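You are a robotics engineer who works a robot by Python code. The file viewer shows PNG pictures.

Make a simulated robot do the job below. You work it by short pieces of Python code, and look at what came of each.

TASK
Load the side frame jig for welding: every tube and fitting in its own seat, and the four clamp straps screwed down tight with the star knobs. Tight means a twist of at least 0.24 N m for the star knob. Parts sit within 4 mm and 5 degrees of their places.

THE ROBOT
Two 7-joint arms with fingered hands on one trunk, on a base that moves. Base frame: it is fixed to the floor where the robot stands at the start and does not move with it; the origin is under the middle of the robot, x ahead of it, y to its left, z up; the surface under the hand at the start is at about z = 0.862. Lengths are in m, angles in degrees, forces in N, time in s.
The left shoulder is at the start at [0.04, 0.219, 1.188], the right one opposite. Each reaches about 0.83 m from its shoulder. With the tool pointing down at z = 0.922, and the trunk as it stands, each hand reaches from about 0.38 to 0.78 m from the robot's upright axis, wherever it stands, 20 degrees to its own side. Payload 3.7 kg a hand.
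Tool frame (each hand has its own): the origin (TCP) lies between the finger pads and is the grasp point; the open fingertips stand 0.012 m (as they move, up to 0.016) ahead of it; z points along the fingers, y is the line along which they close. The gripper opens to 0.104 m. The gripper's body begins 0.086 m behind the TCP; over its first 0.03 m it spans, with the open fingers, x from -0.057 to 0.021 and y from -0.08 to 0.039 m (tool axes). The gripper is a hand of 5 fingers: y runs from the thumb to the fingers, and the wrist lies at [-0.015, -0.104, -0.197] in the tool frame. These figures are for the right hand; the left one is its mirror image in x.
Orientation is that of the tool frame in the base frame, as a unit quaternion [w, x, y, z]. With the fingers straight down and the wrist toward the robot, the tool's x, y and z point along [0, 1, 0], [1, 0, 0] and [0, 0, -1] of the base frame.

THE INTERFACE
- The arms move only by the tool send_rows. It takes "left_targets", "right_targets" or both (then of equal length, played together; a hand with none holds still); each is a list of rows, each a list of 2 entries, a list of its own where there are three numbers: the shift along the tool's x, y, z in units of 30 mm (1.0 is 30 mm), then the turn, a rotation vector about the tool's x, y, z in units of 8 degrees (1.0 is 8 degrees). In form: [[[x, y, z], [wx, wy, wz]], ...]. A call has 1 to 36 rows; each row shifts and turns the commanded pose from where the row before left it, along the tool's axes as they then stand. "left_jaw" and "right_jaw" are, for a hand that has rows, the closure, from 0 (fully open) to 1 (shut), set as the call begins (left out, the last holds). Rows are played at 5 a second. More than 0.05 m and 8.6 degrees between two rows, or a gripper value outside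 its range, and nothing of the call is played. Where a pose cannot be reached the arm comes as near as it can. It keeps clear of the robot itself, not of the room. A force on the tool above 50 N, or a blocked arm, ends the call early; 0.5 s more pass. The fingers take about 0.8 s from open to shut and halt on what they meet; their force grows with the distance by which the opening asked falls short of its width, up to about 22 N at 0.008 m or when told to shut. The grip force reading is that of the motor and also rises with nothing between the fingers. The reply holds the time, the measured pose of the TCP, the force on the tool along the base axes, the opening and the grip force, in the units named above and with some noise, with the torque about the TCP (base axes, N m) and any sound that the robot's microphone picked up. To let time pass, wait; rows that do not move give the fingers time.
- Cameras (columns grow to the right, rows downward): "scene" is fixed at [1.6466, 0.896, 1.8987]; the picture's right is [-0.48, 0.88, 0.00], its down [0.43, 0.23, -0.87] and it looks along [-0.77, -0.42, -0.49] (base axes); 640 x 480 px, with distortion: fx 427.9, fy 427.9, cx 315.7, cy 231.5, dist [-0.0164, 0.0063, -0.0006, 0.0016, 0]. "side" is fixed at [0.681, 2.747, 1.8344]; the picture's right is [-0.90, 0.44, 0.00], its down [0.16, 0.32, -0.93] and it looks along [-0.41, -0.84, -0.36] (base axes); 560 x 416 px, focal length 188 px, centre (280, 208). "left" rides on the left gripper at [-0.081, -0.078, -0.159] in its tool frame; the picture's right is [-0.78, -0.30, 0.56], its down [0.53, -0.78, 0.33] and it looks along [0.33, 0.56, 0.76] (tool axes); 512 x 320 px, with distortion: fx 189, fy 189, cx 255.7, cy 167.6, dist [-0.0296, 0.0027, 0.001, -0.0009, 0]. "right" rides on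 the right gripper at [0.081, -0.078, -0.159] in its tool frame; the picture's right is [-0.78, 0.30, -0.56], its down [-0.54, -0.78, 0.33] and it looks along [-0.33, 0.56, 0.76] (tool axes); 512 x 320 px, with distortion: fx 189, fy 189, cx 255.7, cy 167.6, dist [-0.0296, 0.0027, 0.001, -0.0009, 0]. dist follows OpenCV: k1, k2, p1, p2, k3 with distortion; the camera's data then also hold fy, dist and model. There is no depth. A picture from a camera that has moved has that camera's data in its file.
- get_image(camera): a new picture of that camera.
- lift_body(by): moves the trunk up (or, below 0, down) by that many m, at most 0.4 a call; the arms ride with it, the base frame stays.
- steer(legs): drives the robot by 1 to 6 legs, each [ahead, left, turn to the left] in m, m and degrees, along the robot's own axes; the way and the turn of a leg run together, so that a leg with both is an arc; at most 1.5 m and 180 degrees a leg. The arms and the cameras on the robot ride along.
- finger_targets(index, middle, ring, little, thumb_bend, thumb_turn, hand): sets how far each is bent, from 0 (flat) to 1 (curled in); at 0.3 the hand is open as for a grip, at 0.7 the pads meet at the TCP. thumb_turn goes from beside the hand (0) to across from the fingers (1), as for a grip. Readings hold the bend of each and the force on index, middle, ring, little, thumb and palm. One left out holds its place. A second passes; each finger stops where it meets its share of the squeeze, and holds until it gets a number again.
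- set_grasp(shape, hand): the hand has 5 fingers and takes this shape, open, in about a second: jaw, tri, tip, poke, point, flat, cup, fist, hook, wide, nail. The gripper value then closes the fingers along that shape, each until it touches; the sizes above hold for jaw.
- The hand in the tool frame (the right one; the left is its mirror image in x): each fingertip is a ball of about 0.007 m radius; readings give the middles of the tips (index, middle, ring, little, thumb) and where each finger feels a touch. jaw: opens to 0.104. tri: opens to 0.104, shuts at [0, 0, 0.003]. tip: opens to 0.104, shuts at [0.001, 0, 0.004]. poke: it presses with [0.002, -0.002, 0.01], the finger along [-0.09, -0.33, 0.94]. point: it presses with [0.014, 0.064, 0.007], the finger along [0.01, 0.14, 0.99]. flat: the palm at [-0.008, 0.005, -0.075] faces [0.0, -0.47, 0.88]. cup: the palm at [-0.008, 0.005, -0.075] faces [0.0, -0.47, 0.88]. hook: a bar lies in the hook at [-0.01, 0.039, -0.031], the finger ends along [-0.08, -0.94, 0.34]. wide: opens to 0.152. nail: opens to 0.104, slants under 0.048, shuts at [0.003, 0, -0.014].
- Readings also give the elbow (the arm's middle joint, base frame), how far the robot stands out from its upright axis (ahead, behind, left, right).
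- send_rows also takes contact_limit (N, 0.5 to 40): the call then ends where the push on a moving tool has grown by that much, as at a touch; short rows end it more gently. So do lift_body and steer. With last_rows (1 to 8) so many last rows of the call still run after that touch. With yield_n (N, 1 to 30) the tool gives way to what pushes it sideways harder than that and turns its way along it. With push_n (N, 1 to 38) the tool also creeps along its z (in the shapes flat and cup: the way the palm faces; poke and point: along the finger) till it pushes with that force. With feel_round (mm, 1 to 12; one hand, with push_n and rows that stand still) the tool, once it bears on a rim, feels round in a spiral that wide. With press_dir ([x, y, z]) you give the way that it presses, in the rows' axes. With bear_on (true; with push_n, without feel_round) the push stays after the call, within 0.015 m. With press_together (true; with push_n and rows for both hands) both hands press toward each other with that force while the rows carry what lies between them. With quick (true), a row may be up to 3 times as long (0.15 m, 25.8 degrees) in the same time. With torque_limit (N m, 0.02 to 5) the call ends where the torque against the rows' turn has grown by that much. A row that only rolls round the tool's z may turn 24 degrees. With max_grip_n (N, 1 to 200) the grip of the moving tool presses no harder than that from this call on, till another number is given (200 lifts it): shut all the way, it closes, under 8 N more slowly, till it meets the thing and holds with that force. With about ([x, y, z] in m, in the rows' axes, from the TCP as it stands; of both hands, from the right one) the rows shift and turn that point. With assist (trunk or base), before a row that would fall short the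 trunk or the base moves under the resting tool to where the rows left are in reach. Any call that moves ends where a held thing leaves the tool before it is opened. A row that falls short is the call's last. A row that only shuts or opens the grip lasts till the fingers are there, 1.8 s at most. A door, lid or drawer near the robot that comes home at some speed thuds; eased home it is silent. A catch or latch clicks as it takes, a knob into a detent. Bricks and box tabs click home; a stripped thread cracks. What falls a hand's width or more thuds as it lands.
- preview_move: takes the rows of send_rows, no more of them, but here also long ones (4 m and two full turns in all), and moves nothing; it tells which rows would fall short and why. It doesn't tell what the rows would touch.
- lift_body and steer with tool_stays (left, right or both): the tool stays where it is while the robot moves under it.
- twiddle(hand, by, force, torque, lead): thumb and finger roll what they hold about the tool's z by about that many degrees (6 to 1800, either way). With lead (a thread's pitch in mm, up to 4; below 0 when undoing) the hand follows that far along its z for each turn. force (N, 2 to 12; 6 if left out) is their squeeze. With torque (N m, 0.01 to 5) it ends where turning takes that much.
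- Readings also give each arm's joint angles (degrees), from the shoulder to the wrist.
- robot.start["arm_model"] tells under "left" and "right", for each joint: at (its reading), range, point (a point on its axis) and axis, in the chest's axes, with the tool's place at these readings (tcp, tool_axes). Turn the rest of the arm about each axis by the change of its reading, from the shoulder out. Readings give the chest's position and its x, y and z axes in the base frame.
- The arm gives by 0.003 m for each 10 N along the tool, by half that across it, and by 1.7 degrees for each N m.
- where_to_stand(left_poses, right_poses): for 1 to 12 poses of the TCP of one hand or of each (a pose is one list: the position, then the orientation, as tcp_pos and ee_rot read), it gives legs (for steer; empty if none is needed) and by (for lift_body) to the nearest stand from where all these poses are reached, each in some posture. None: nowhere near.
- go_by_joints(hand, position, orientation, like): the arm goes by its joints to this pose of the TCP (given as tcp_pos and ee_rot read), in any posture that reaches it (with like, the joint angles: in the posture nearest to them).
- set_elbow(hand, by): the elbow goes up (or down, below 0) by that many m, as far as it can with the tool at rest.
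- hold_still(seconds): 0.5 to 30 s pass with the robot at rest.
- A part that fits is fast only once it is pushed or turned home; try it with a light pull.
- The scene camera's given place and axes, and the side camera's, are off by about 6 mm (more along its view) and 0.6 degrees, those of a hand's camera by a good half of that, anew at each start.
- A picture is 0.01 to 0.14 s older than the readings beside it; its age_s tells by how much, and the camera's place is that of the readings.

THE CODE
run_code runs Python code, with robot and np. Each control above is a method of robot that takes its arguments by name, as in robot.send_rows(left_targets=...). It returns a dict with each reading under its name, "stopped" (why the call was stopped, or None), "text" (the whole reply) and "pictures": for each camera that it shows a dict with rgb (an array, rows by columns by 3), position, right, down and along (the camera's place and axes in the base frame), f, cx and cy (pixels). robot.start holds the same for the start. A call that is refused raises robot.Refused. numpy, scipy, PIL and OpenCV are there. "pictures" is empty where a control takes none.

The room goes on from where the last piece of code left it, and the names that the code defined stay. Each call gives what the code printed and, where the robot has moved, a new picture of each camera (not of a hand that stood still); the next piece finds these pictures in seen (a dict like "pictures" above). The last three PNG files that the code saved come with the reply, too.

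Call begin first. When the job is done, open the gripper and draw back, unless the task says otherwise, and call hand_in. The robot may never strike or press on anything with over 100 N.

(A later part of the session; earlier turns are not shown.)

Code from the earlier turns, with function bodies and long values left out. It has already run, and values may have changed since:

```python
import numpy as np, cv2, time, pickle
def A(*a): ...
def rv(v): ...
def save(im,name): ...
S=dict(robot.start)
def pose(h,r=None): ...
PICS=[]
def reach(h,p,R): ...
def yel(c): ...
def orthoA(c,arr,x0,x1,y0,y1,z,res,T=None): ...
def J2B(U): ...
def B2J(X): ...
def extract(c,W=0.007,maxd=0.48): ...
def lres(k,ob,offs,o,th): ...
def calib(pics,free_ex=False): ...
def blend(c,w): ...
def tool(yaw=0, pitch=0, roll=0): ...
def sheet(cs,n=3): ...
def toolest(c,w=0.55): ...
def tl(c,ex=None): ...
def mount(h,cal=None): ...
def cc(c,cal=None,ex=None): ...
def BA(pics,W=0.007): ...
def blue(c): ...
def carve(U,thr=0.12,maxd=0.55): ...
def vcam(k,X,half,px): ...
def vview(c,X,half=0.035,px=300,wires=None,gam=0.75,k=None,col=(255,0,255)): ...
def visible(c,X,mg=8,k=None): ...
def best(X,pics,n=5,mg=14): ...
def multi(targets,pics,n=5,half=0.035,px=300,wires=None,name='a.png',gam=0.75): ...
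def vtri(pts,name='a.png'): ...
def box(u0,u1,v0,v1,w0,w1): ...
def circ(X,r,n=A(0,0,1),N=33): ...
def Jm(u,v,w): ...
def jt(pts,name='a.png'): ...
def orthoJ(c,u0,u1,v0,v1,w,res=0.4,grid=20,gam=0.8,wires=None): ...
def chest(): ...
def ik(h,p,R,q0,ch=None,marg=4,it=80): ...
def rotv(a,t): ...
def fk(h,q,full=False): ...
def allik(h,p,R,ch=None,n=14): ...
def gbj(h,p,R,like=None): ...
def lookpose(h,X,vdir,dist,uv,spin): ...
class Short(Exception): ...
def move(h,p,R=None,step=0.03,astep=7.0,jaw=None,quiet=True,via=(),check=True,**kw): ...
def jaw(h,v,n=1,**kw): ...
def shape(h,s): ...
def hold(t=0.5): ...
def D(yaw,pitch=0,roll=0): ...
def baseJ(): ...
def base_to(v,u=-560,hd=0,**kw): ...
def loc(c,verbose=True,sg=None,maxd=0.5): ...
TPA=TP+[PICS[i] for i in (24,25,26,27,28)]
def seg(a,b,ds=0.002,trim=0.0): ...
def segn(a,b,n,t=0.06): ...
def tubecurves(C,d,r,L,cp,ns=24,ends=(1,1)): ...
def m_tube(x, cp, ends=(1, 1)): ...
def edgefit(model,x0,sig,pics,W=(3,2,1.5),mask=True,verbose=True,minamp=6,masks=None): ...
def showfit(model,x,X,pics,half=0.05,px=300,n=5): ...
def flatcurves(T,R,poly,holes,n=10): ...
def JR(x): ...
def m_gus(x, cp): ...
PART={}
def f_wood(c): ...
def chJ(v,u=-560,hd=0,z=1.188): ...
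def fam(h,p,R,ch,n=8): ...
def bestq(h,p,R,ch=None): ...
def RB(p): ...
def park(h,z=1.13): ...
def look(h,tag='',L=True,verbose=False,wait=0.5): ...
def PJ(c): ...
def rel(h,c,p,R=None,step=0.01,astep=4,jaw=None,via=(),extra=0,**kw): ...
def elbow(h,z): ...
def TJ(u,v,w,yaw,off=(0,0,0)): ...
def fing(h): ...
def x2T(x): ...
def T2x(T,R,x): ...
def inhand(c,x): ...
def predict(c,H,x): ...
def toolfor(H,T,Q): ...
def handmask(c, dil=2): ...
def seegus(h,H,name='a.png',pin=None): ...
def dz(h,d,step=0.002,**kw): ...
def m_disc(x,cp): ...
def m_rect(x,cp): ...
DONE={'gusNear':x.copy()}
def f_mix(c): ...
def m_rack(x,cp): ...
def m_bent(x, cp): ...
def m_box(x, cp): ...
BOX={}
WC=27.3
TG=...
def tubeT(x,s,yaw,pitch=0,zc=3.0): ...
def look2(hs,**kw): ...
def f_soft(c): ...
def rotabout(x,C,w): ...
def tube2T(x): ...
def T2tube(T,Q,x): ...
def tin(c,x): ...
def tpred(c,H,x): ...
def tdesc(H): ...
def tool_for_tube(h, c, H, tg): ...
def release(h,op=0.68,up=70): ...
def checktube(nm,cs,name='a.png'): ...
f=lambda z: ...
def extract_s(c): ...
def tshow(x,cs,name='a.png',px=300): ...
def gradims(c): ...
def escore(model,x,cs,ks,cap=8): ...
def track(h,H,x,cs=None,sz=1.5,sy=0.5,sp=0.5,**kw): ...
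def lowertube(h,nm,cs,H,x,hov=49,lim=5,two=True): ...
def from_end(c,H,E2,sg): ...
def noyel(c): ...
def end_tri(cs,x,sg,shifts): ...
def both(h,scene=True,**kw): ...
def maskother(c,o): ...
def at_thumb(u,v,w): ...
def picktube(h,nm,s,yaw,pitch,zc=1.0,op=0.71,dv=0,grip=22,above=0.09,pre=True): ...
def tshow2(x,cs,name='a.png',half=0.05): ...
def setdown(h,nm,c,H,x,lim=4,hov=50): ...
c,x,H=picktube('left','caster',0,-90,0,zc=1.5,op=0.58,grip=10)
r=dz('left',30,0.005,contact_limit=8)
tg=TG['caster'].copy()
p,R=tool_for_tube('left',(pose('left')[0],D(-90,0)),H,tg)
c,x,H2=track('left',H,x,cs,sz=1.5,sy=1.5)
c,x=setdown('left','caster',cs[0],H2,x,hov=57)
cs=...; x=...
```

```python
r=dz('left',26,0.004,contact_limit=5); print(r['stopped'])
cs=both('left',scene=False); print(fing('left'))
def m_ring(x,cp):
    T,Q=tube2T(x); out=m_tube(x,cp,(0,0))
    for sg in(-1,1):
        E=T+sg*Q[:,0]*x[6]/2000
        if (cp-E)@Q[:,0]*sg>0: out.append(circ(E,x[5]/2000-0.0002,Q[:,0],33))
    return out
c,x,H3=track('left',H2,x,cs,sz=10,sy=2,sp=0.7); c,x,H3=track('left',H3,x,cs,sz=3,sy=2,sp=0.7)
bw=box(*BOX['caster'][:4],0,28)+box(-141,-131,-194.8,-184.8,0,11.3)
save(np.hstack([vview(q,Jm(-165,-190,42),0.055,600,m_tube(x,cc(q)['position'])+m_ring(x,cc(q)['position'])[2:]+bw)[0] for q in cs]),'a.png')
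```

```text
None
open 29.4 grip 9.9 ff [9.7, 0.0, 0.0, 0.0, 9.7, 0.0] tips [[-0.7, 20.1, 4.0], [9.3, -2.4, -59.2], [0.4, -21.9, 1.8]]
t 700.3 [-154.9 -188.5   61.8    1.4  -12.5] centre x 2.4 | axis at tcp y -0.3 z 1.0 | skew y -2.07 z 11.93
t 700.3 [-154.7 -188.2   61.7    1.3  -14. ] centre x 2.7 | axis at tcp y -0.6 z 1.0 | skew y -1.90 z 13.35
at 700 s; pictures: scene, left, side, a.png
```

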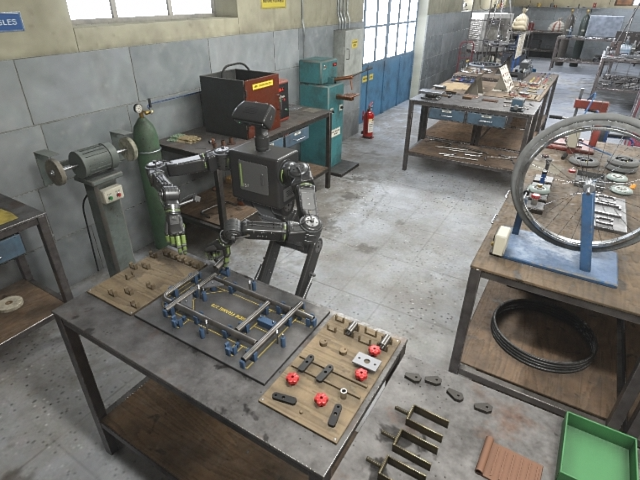

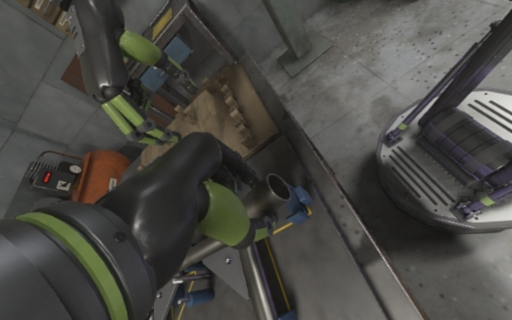

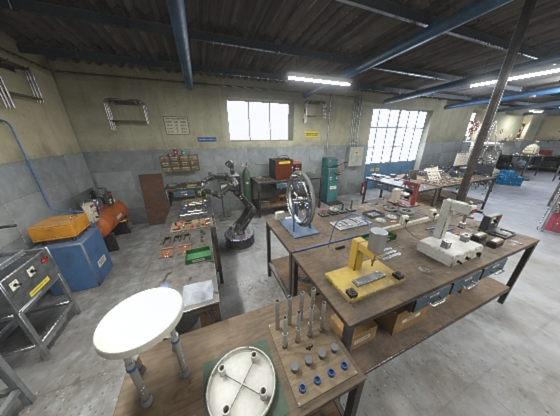

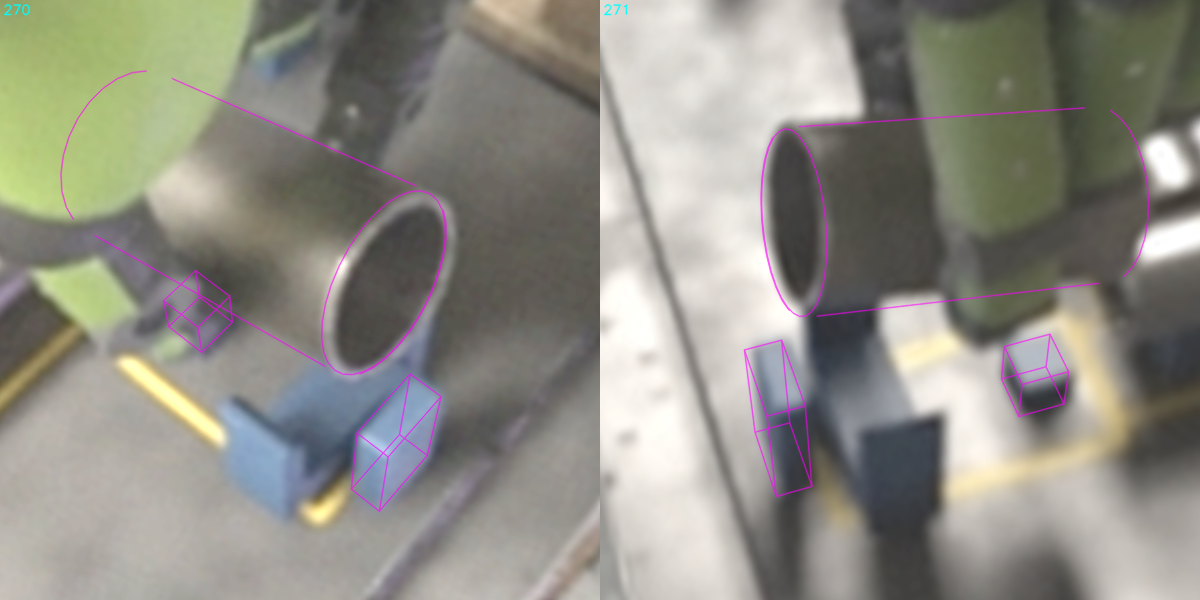

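```python
x=edgefit(m_ring,x,(1,1,1,2,3,0,0),cs,W=(2,1.5,1)); H=tin(cs[0],x); print(tdesc(H))
tg=TG['caster'].copy(); tg[0]=-153.6; tg[2]=57; p,R=tool_for_tube('left',cs[0],H,tg); rel('left',cs[0],p,R,step=0.004,astep=2,via=[(p+A(0,0,0.005),R)],contact_limit=3)
cs=both('left',scene=False); x=edgefit(m_ring,tpred(cs[0],H,x),(1,1,1,2,3,0,0),cs,W=(2,1.5,1)); H=tin(cs[0],x); print(tdesc(H))
save(np.hstack([vview(q,Jm(-165,-190,42),0.055,600,m_ring(x,cc(q)['position'])+bw)[0] for q in cs]),'a.png')
```

```text
fit [-154.14 -188.86   62.16   -3.31  -11.71   32.     60.  ] n 67 med 0.43
centre x 3.2 | axis at tcp y -0.2 z 0.5 | skew y 2.56 z 11.15
fit [-154.19 -190.45   57.93    0.81   -1.36   32.     60.  ] n 51 med 0.37
centre x 2.5 | axis at tcp y -0.0 z -0.1 | skew y 1.50 z 12.14
at 703 s; pictures: scene, left, side, a.png
```

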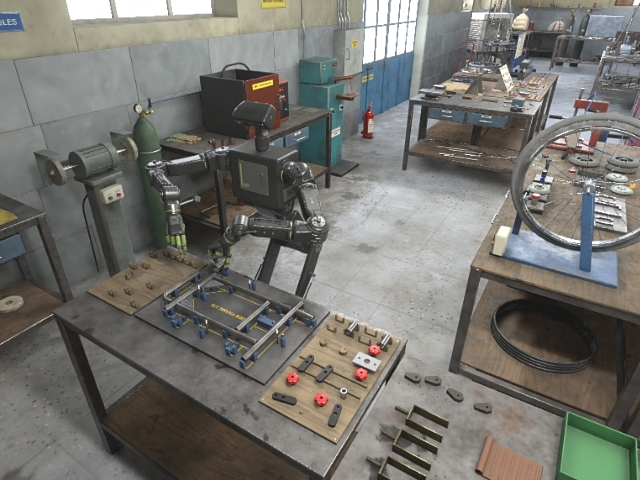

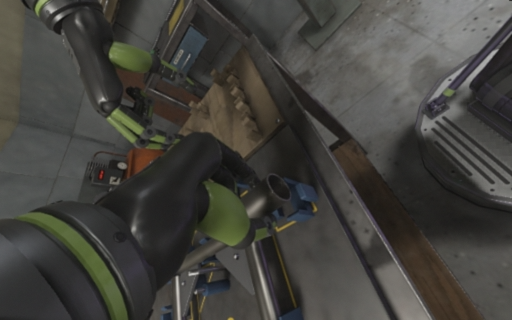

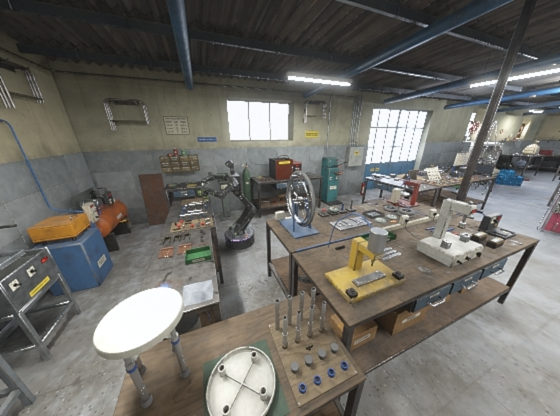

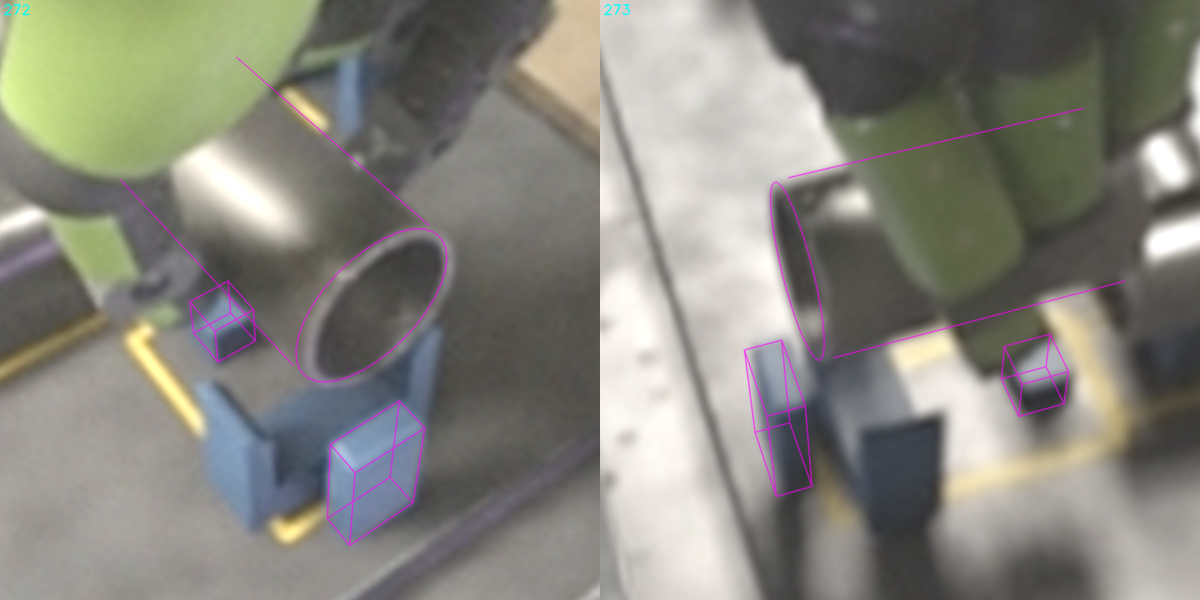

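```python
tg=TG['caster'].copy(); tg[0]=-153.3; tg[2]=41; tg[4]=0.8; p,R=tool_for_tube('left',cs[0],H,tg); rel('left',cs[0],p,R,step=0.002,astep=1,via=[(p+A(0,0,0.016),R)],contact_limit=3)
cs=both('left',scene=False); x=edgefit(m_ring,tpred(cs[0],H,x),(1,1,1,2,3,0,0),cs,W=(2.5,1.5,1)); H2=tin(cs[0],x); print(tdesc(H2),S['left_mean force'])
save(np.hstack([vview(q,Jm(-165,-190,35),0.055,600,m_ring(x,cc(q)['position'])+bw)[0] for q in cs]),'a.png')
```

```text
fit [-154.89 -188.72   41.13    2.17    2.95   32.     60.  ] n 56 med 0.36
centre x 2.0 | axis at tcp y -1.3 z 0.8 | skew y -0.83 z 10.19 [0.06, -0.06, -0.68]
at 706 s; pictures: scene, left, side, a.png
```

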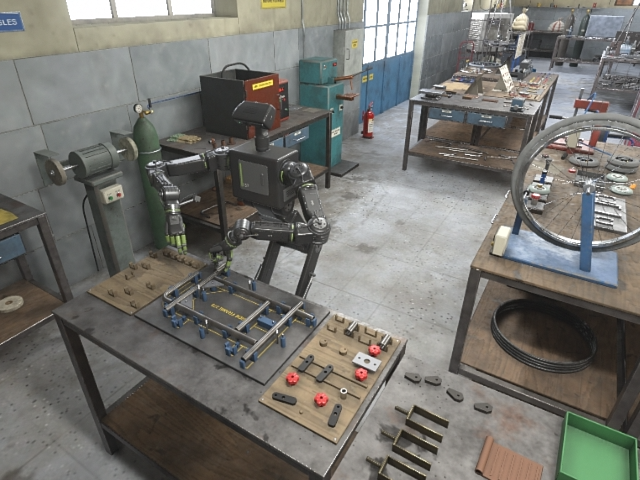

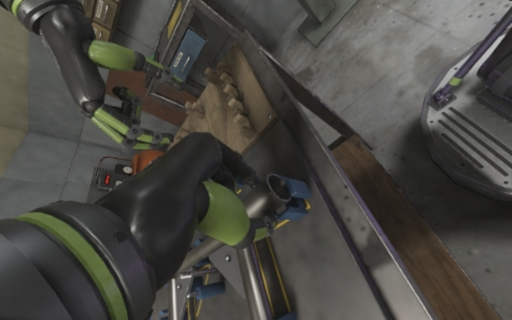

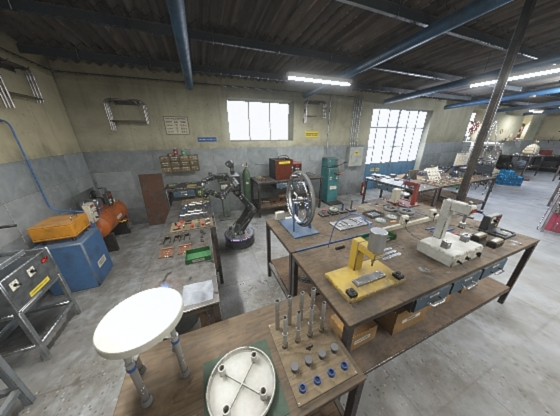

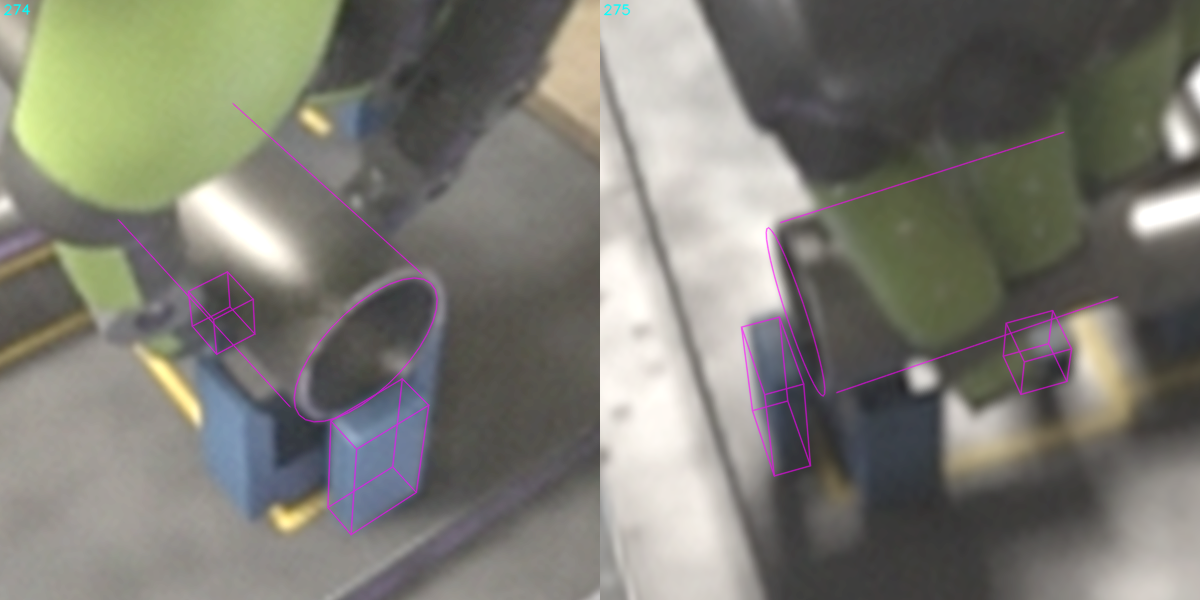

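```python
r=dz('left',-16,0.002,contact_limit=4); print(r['stopped'])
c=look2(['left'])[0]; x=tpred(c,H,x); print(x,S['left_mean force'])
if x[2]<29.3:
    release('left',0.58,60); cs=both('left',scene=False)
    x=edgefit(m_ring,TG['caster'],(1.5,1,0.5,2,1,0,0),cs,W=(2,1.5,1)); DONE['caster']=x
else: cs=both('left',scene=False)
save(np.hstack([vview(q,Jm(-155,-190,27),0.055,500,m_tube(x,cc(q)['position']))[0] for q in cs]),'a.png')
```

```text
stopped in row 8 (left hand): the force on the tool changed by as much as was asked; the commanded pose now lies on the row's line, as far along as the tool got
[-153.7546 -190.0804   28.0971   -0.272     0.9352   32.       60.    ] [0.94, 1.01, 1.42]
fit [-152.93 -188.6    27.16   -1.21    1.39   32.     60.  ] n 124 med 0.51
at 714 s; pictures: scene, left, side, a.png
```

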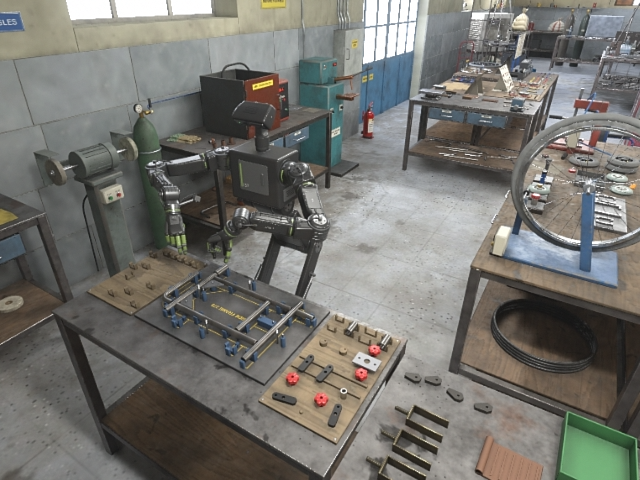

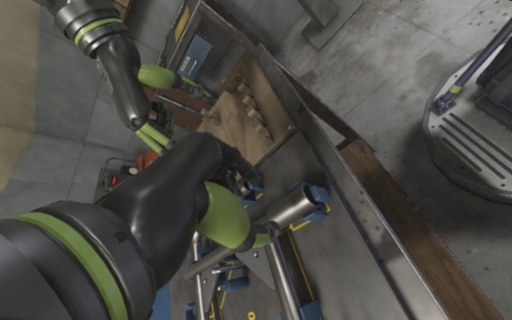

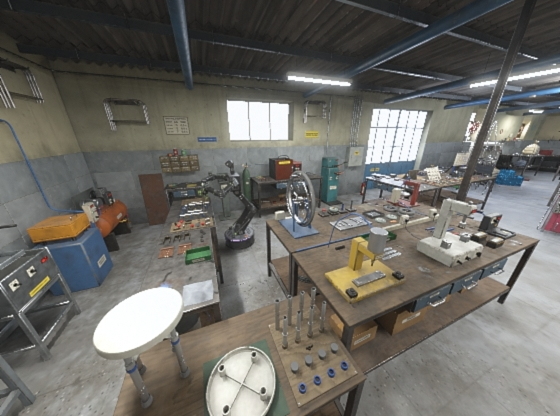

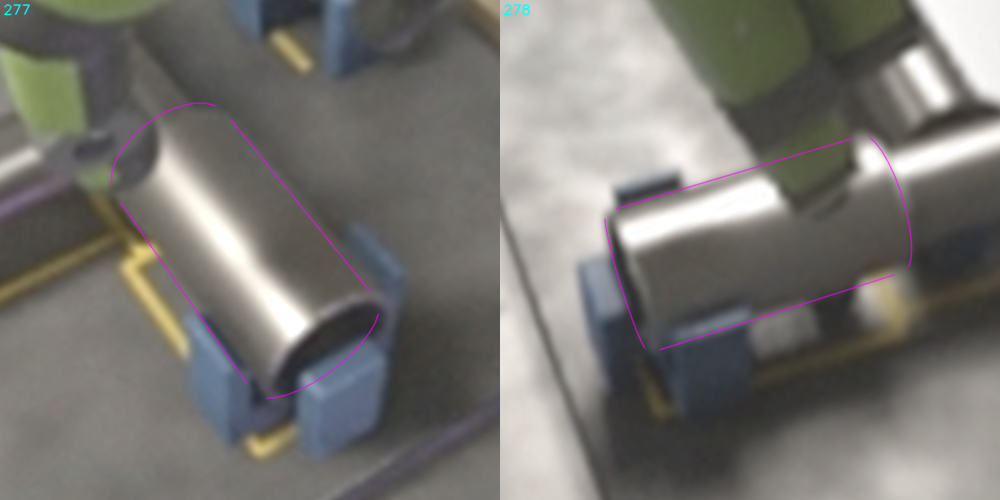

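```python
park('right'); move('left',Jm(-120,-150,140),D(-80),step=0.04)
def fetch_sock(nm,vb):
    base_to(vb,-620,0)
    c,x,H=picktube('left',nm,-4.5,-90,0,zc=1.3,op=0.65,grip=13)
    r=dz('left',30,0.005,contact_limit=8); print(r['stopped'])
    c=look2(['left'])[0]; x=edgefit(m_ring,tpred(c,H,x),(0.5,0.5,0.5,1.5,2,0,0),[c],W=(2,1.5,1)); H2=tin(c,x); print(tdesc(H2),fing('left'),S['left_mean force'])
    move('left',Jm(-100,PART[nm][1]-60,140),D(-90),step=0.025,via=[(pose('left')[0]+A(0,0,0.05),None)])
    return x,H,H2
def hover_sock(dest,x,H,vb):
    base_to(vb,-570,0); base_to(vb,-565,-35)
    tg=TG[dest].copy(); tg[2]=58
    p,R=tool_for_tube('left',(pose('left')[0],D(-90,0)),H,tg)
    move('left',p,R,step=0.025,astep=5,via=[(p+A(0,0,0.06),R)]); print(S['left_joint angles'],S['left_elbow'])
    c=look2(['left'],verbose=True)[0]; x=edgefit(m_ring,tpred(c,H,x),(0.5,0.5,0.5,1.5,2,0,0),[c],W=(2,1.5,1)); H2=tin(c,x); print(tdesc(H2))
    w=m_ring(x,cc(c)['position'])+box(*BOX[dest][:4],0,28)
    save(np.hstack([vview(c,Jm(*x[:3])-A(0,0,0.01),0.055,500,w)[0],vview(c,Jm(*x[:3])-A(0,0,0.01),0.055,500)[0]]),'a.png'); return c,x,H2
TG['sockL'][0]=TG['sockR'][0]=134.8
x,H,H2=fetch_sock('sockA',290)
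c,x,H3=hover_sock('sockR',x,H2,-90)
```

```text
base [-619.  277.] 0.6 None
[62.1, 42.7, -61.9, 93.0, 97.2, -73.4, -49.1] [0.3833, 0.7801, 1.0838]
at [ 1.4 -0.2  1.3] [0.11, 0.04, 0.06] open 34.0 grip 0.1 ff [0.1, 0.0, 0.1, 0.0, 0.0, 0.1] tips [[0.1, 25.5, 4.2], [9.1, -4.5, -47.1], [-0.1, -26.0, 2.5]]
open 18.3 grip 13.1 ff [12.0, 0.0, 0.0, 0.1, 12.3, 0.1] tips [[0.1, 15.6, 4.3], [7.5, -2.3, -54.6], [-0.3, -17.5, 3.1]] [0.55, -0.24, -0.06]
fit [-142.37  418.86   18.08   -0.04    0.     25.     50.  ] n 22 med 0.33
centre x 5.0 | axis at tcp y 0.4 z 0.7 | skew y -0.07 z -0.31
None
fit [-141.91  418.92   48.43    2.79    2.99   25.     50.  ] n 42 med 0.40
centre x 5.3 | axis at tcp y 0.4 z 1.1 | skew y -2.87 z -3.27 open 18.3 grip 12.7 ff [11.8, 0.1, 0.1, 0.1, 12.4, 0.0] tips [[0.1, 15.6, 4.3], [8.4, -1.5, -59.2], [-0.3, -17.5, 3.1]] [0.11, 0.16, -0.49]
base [-570.  -88.] 0.5 None
base [-566.  -88.] -35.2 None
[67.8, 44.8, -53.9, 45.2, 99.4, -78.5, -64.5] [0.6022, 0.1716, 1.1129]
283 loc n 60 med 0.05 [ 0.96 -0.22  0.05  0.05  0.02  0.  ]
fit [ 134.62 -120.96   56.91    1.     -0.07   25.     50.  ] n 43 med 0.47
centre x 5.9 | axis at tcp y 0.7 z 0.8 | skew y -3.86 z -3.10
at 744 s; pictures: scene, right, left, side, a.png
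```

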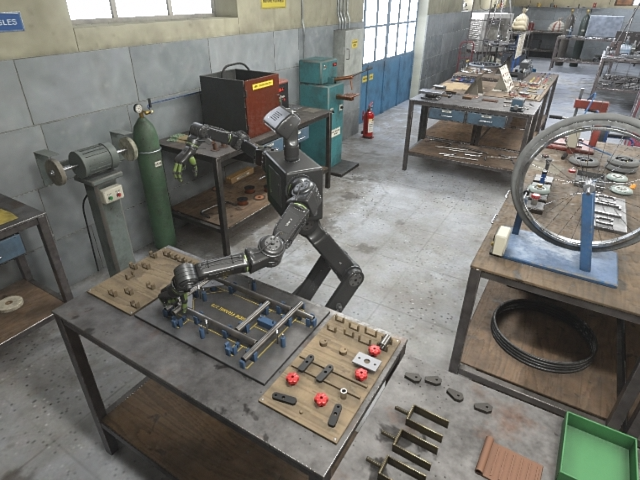

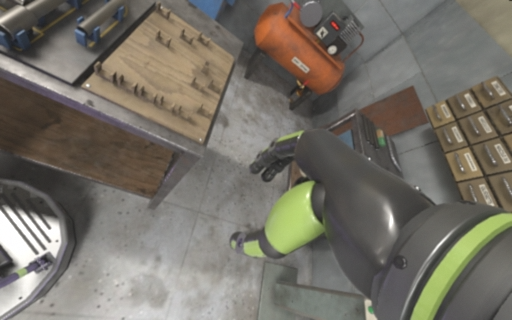

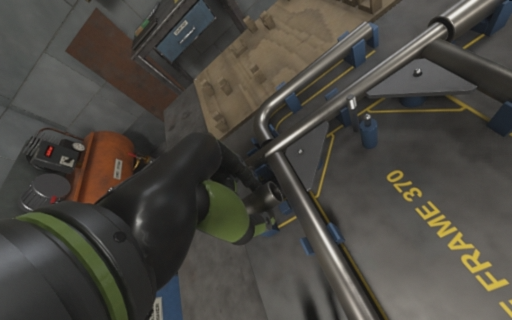

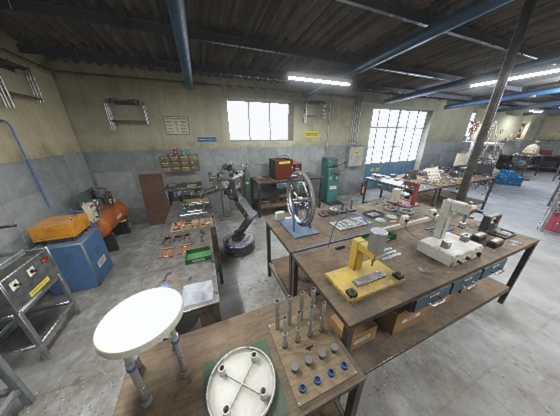

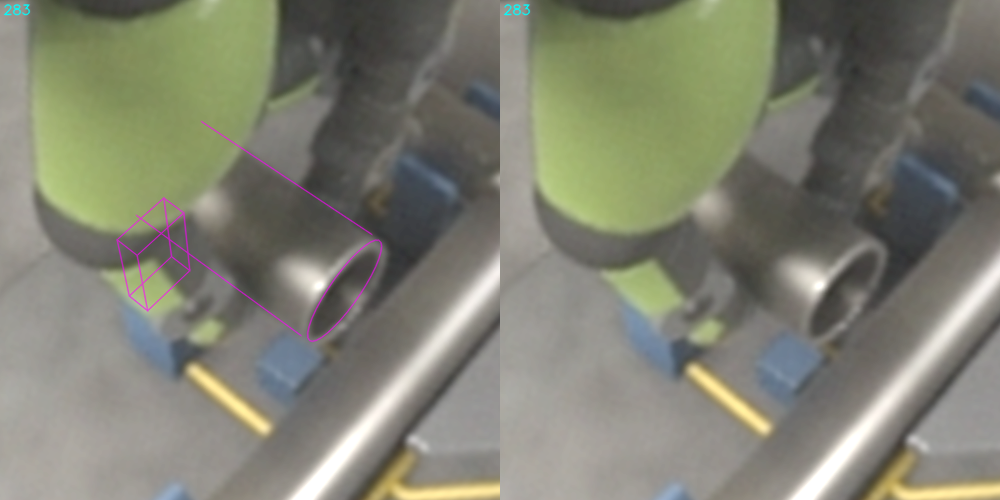

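```python
ims=[]
for Hh in (H,(H[0]+A(0.0007,0,0),H[1])):
    xx=tpred(c,Hh,x); print(xx); ims.append(vview(c,Jm(*x[:3])-A(0.02,0,0.0),0.03,450,m_ring(xx,cc(c)['position']))[0])
c0=PICS[281]; print(c0['cam']); xx=tpred(c0,H,x); ims.append(vview(c0,Jm(*xx[:3])-A(0.02,0,0.0),0.03,450,m_ring(xx,cc(c0)['position']))[0])
save(np.hstack(ims),'a.png')
```

```text
[ 133.7057 -121.0449   56.7644   -2.7778   -2.877    25.       50.    ]
[ 134.4038 -121.0796   56.7255   -2.7778   -2.877    25.       50.    ]
left
at 744 s; pictures: a.png
```

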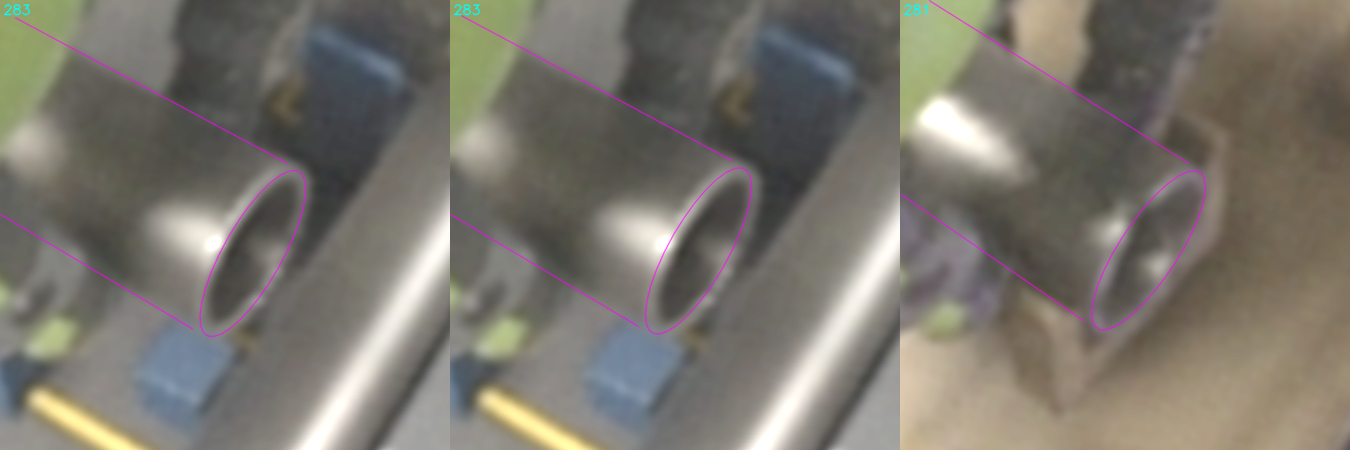

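```python
def sag(H,dz_=0,dy_=0):
    d=H[1][:,0]; G=H[0]-d*H[0][0]/d[0]; Rw=rv((0,-dz_,dy_)); return (G+Rw@(H[0]-G),Rw@H[1])
Hs=sag(H,1.5); print(tdesc(Hs))
def finish_sock(dest,c,Hs,x):
    c,x=setdown('left',dest,c,Hs,x,hov=54)
    if x[2]<29.2:
        release('left',0.65,60); c=look2(['left'])[0]; noyel(c)
        x=edgefit(m_tube,TG[dest],(1.5,1,0.3,2,0.5,0,0),[c],feat=f_soft,W=(2,1.5,1)); DONE[dest]=x
    tshow2(x,[c]); return c,x
c,x=finish_sock('sockR',c,Hs,x)
```

```text
centre x 5.0 | axis at tcp y 0.4 z 0.7 | skew y -0.07 z 1.19
hover [ 134.8 -118.8   54.2   -0.1   -0.4] 57
down [ 134.1 -120.2   26.7   -0.1    0.3] [-1.02, 0.35, 2.34] open 18.4 grip 13.3 ff [11.7, 0.0, 0.0, 0.1, 12.7, 0.1] tips [[0.1, 15.6, 4.3], [8.4, -1.5, -59.2], [-0.3, -17.5, 3.1]]
fit [ 137.49 -120.17   27.42    1.03   -0.01   25.     50.  ] n 55 med 0.33
at 754 s; pictures: scene, left, side, a.png
```

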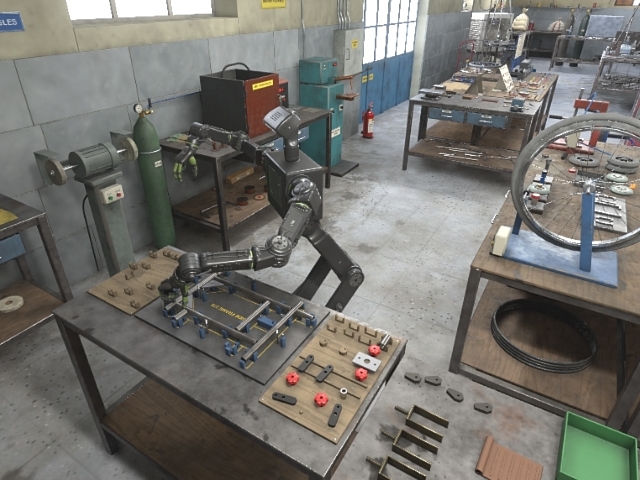

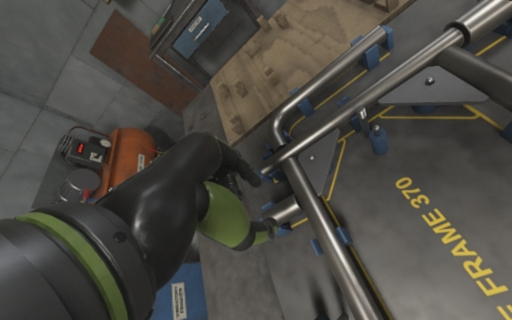

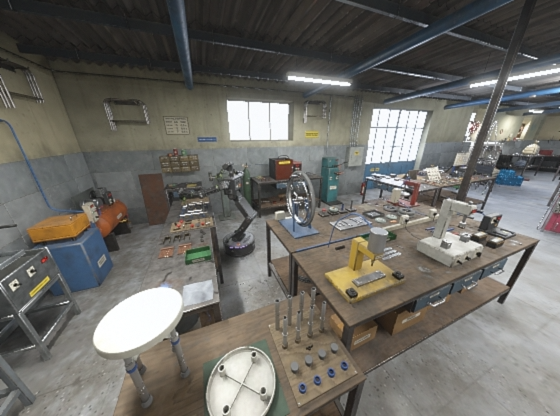

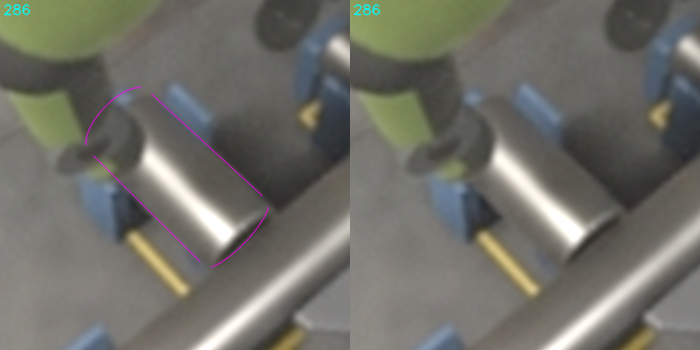

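```python
move('left',Jm(-20,-120,150),D(-100),step=0.04)
base_to(-90,-575,0)
x,H,H2=fetch_sock('sockB',400)
Hs=sag(H,1.5)
c,x,H3=hover_sock('sockL',x,Hs,160)
xx=tpred(c,Hs,x); print(xx); save(np.hstack([vview(c,Jm(*xx[:3])-A(0.01,0,0.0),0.045,450,w)[0] for w in(m_ring(xx,cc(c)['position']),None)]),'a.png')
```

```text
base [-581.  -88.] -0.4 None
base [-618.  395.] -0.6 None
[59.2, 44.9, -58.1, 93.3, 96.8, -75.1, -50.0] [0.3856, 0.8903, 1.0797]
at [-2.   0.5 -1.2] [-0.36, -0.02, -0.35] open 37.6 grip 0.0 ff [0.0, 0.1, 0.0, 0.0, 0.1, 0.0] tips [[0.3, 25.6, 3.7], [8.9, -4.1, -47.3], [0.2, -25.8, 3.9]]
open 21.0 grip 13.6 ff [11.4, 0.0, 0.1, 0.1, 11.8, 0.1] tips [[-0.9, 16.4, 4.1], [8.6, -3.4, -56.4], [0.1, -17.3, 2.2]] [0.14, -0.11, -0.35]
fit [-142.57  542.36   17.99   -0.09    0.     25.     50.  ] n 26 med 0.39
centre x 3.4 | axis at tcp y 0.8 z 1.3 | skew y 0.04 z 0.12
None
fit [-141.67  540.94   47.73    2.38    2.83   25.     50.  ] n 47 med 0.37
centre x 3.8 | axis at tcp y 0.5 z 1.7 | skew y -2.37 z -3.05 open 20.9 grip 13.2 ff [11.4, 0.1, 0.0, 0.1, 11.7, 0.0] tips [[-0.9, 16.4, 4.1], [8.0, -2.4, -58.5], [0.1, -17.3, 2.2]] [0.28, -0.03, -0.43]
base [-570.  163.] -0.6 None
base [-570.  164.] -34.9 None
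[63.6, 48.7, -51.1, 55.6, 95.5, -72.6, -59.1] [0.6113, 0.4474, 1.1059]
291 loc n 165 med 0.05 [ 0.06 -0.7  -0.43 -0.07  0.09  0.04]
fit [134.86 130.79  58.29   1.25   1.    25.    50.  ] n 48 med 0.39
centre x 2.9 | axis at tcp y 1.3 z 1.4 | skew y -1.26 z 0.77
[135.4056 131.2261  58.3008  -0.0456   0.1496  25.      50.    ]
at 784 s; pictures: scene, right, left, side, a.png
```

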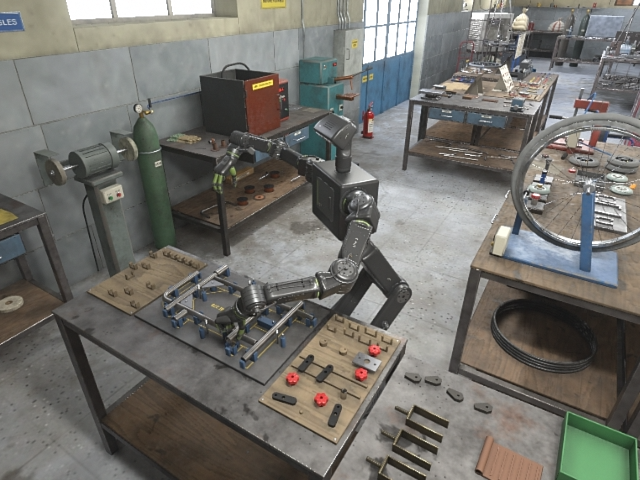

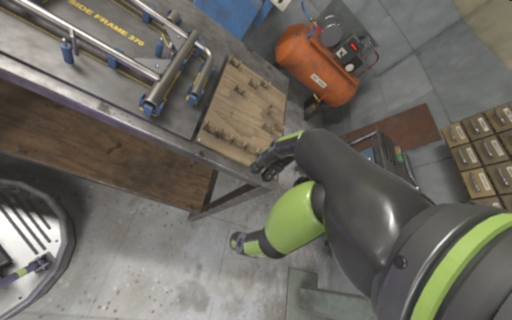

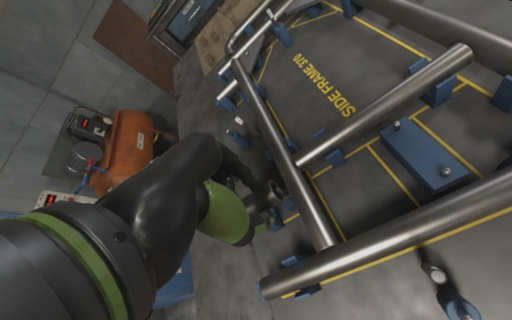

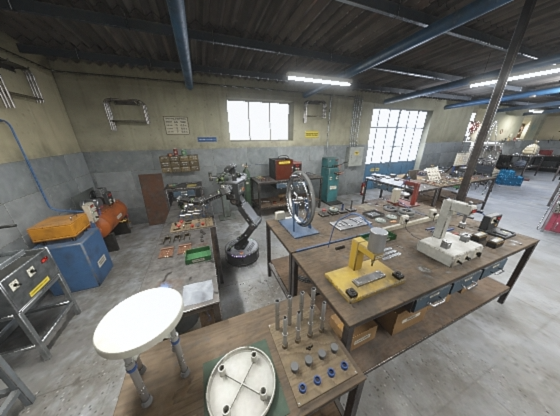

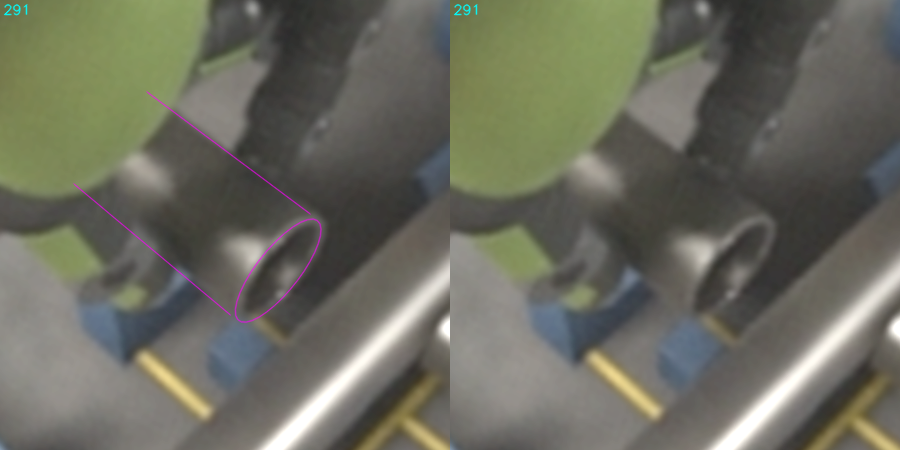

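```python
Hs=(Hs[0]-A(0.0003,0,0),Hs[1])
c,x=finish_sock('sockL',c,Hs,x)
def m_plate(x,cp):
    L,W,d0,s,d1=x[6:11]; P=np.array([(-W/2,-L/2),(W/2,-L/2),(W/2,L/2),(-W/2,L/2)]); out=[]
    for i,n in zip(range(4),(12,20,12,20)): out.append(segn(A(*P[i],0)/1000,A(*P[(i+1)%4],0)/1000,n,0.06))
    for v,d,n in((0,d0,33),(-s/2,d1,17),(s/2,d1,17)):
        t=np.linspace(0,2*np.pi,n); out.append(np.c_[d/2*np.cos(t),v+d/2*np.sin(t),0*t]/1000)
    return [o@JR(x).T+Jm(*x[:3]) for o in out]
ps=best(Jm(-32,530,17),TPA+[PICS[i] for i in(87,90,91,100)],8)
xp=edgefit(m_plate,(-32.1,530.4,17.2,0,0,0,80,50,19,54,7.5),(2,2,2,2,0,0,2,2,2,1,1),ps); PART['plate']=xp
save(showfit(m_plate,xp,Jm(*xp[:3]),ps,0.055,300),'b.png')
```

```text
hover [134.7 130.7  54.4  -0.1  -0.3] 166
down [134.6 130.8  25.7  -0.1   0.1] [0.26, -1.53, 1.64] open 20.7 grip 13.5 ff [12.1, 0.1, 0.0, 0.0, 11.0, 0.1] tips [[-0.3, 15.8, 4.0], [8.2, -1.9, -58.7], [1.8, -18.3, 2.6]]
fit [134.56 131.09  27.32  -2.62   0.05  25.    50.  ] n 64 med 0.26
fit [-32.64 530.31  17.09   0.16   0.     0.    80.23  50.11  19.08  53.9    7.01] n 992 med 0.65
at 792 s; pictures: scene, left, side, a.png, b.png
```

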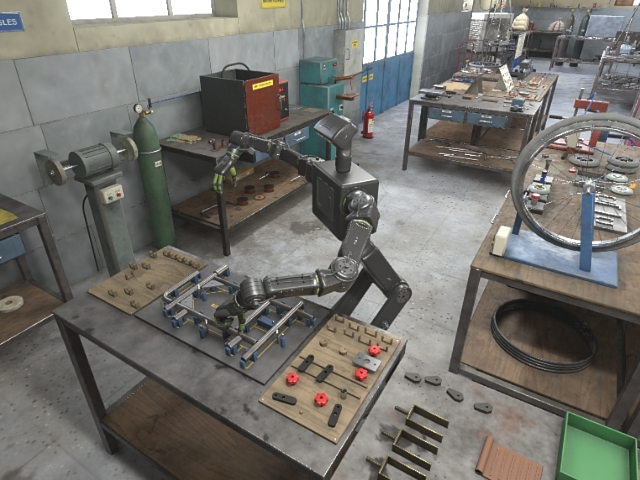

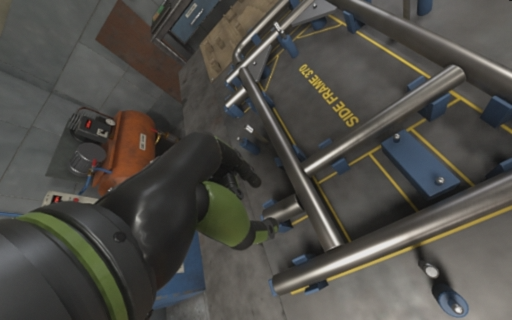

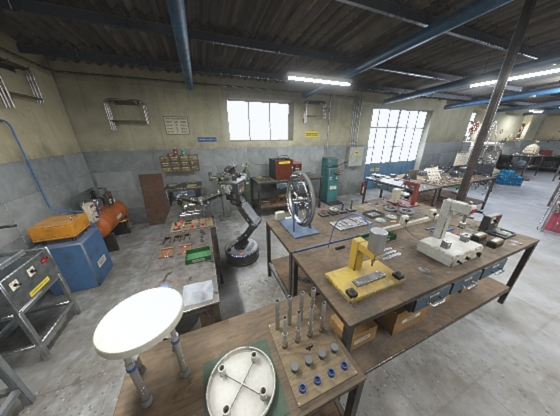

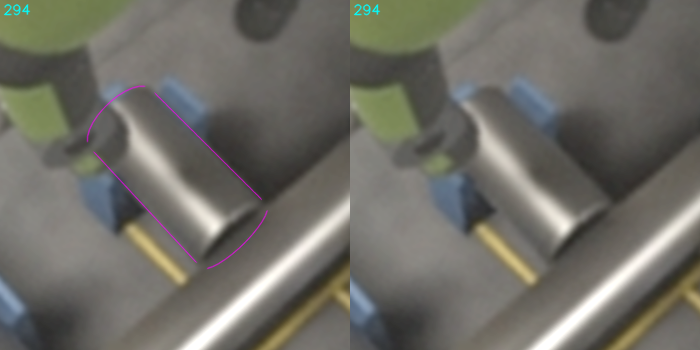

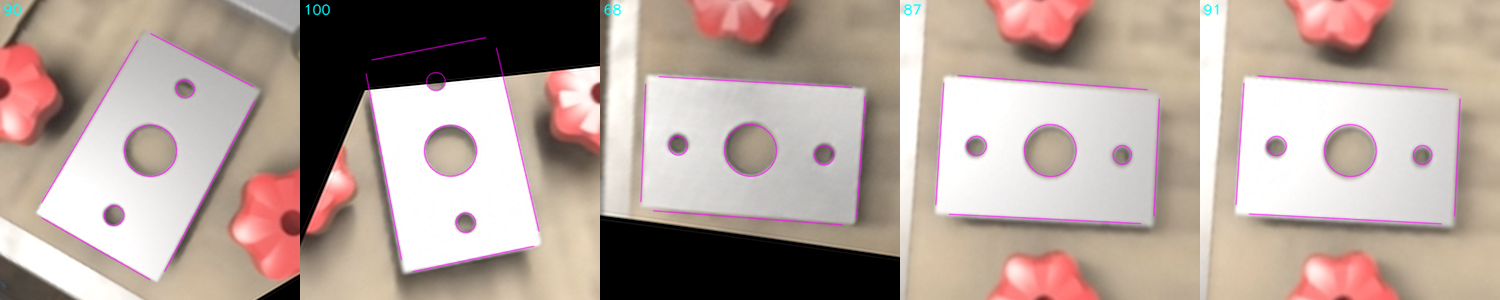

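```python
move('left',Jm(-20,160,150),D(-70),step=0.04)
TPB=TPA+[PICS[i] for i in(87,90,91,100)]
multi([Jm(68,367,10),Jm(73,440,10),Jm(212,383,3),Jm(182,536,3)],TPB,5,0.048,300,name='a.png',gam=0.6)
multi([Jm(-88,532,12),Jm(22,540,12),Jm(150,368,12),Jm(170,482,12)],TPB,5,0.032,260,name='b.png',gam=0.7)
```

```text
at 794 s; pictures: scene, left, side, a.png, b.png
```

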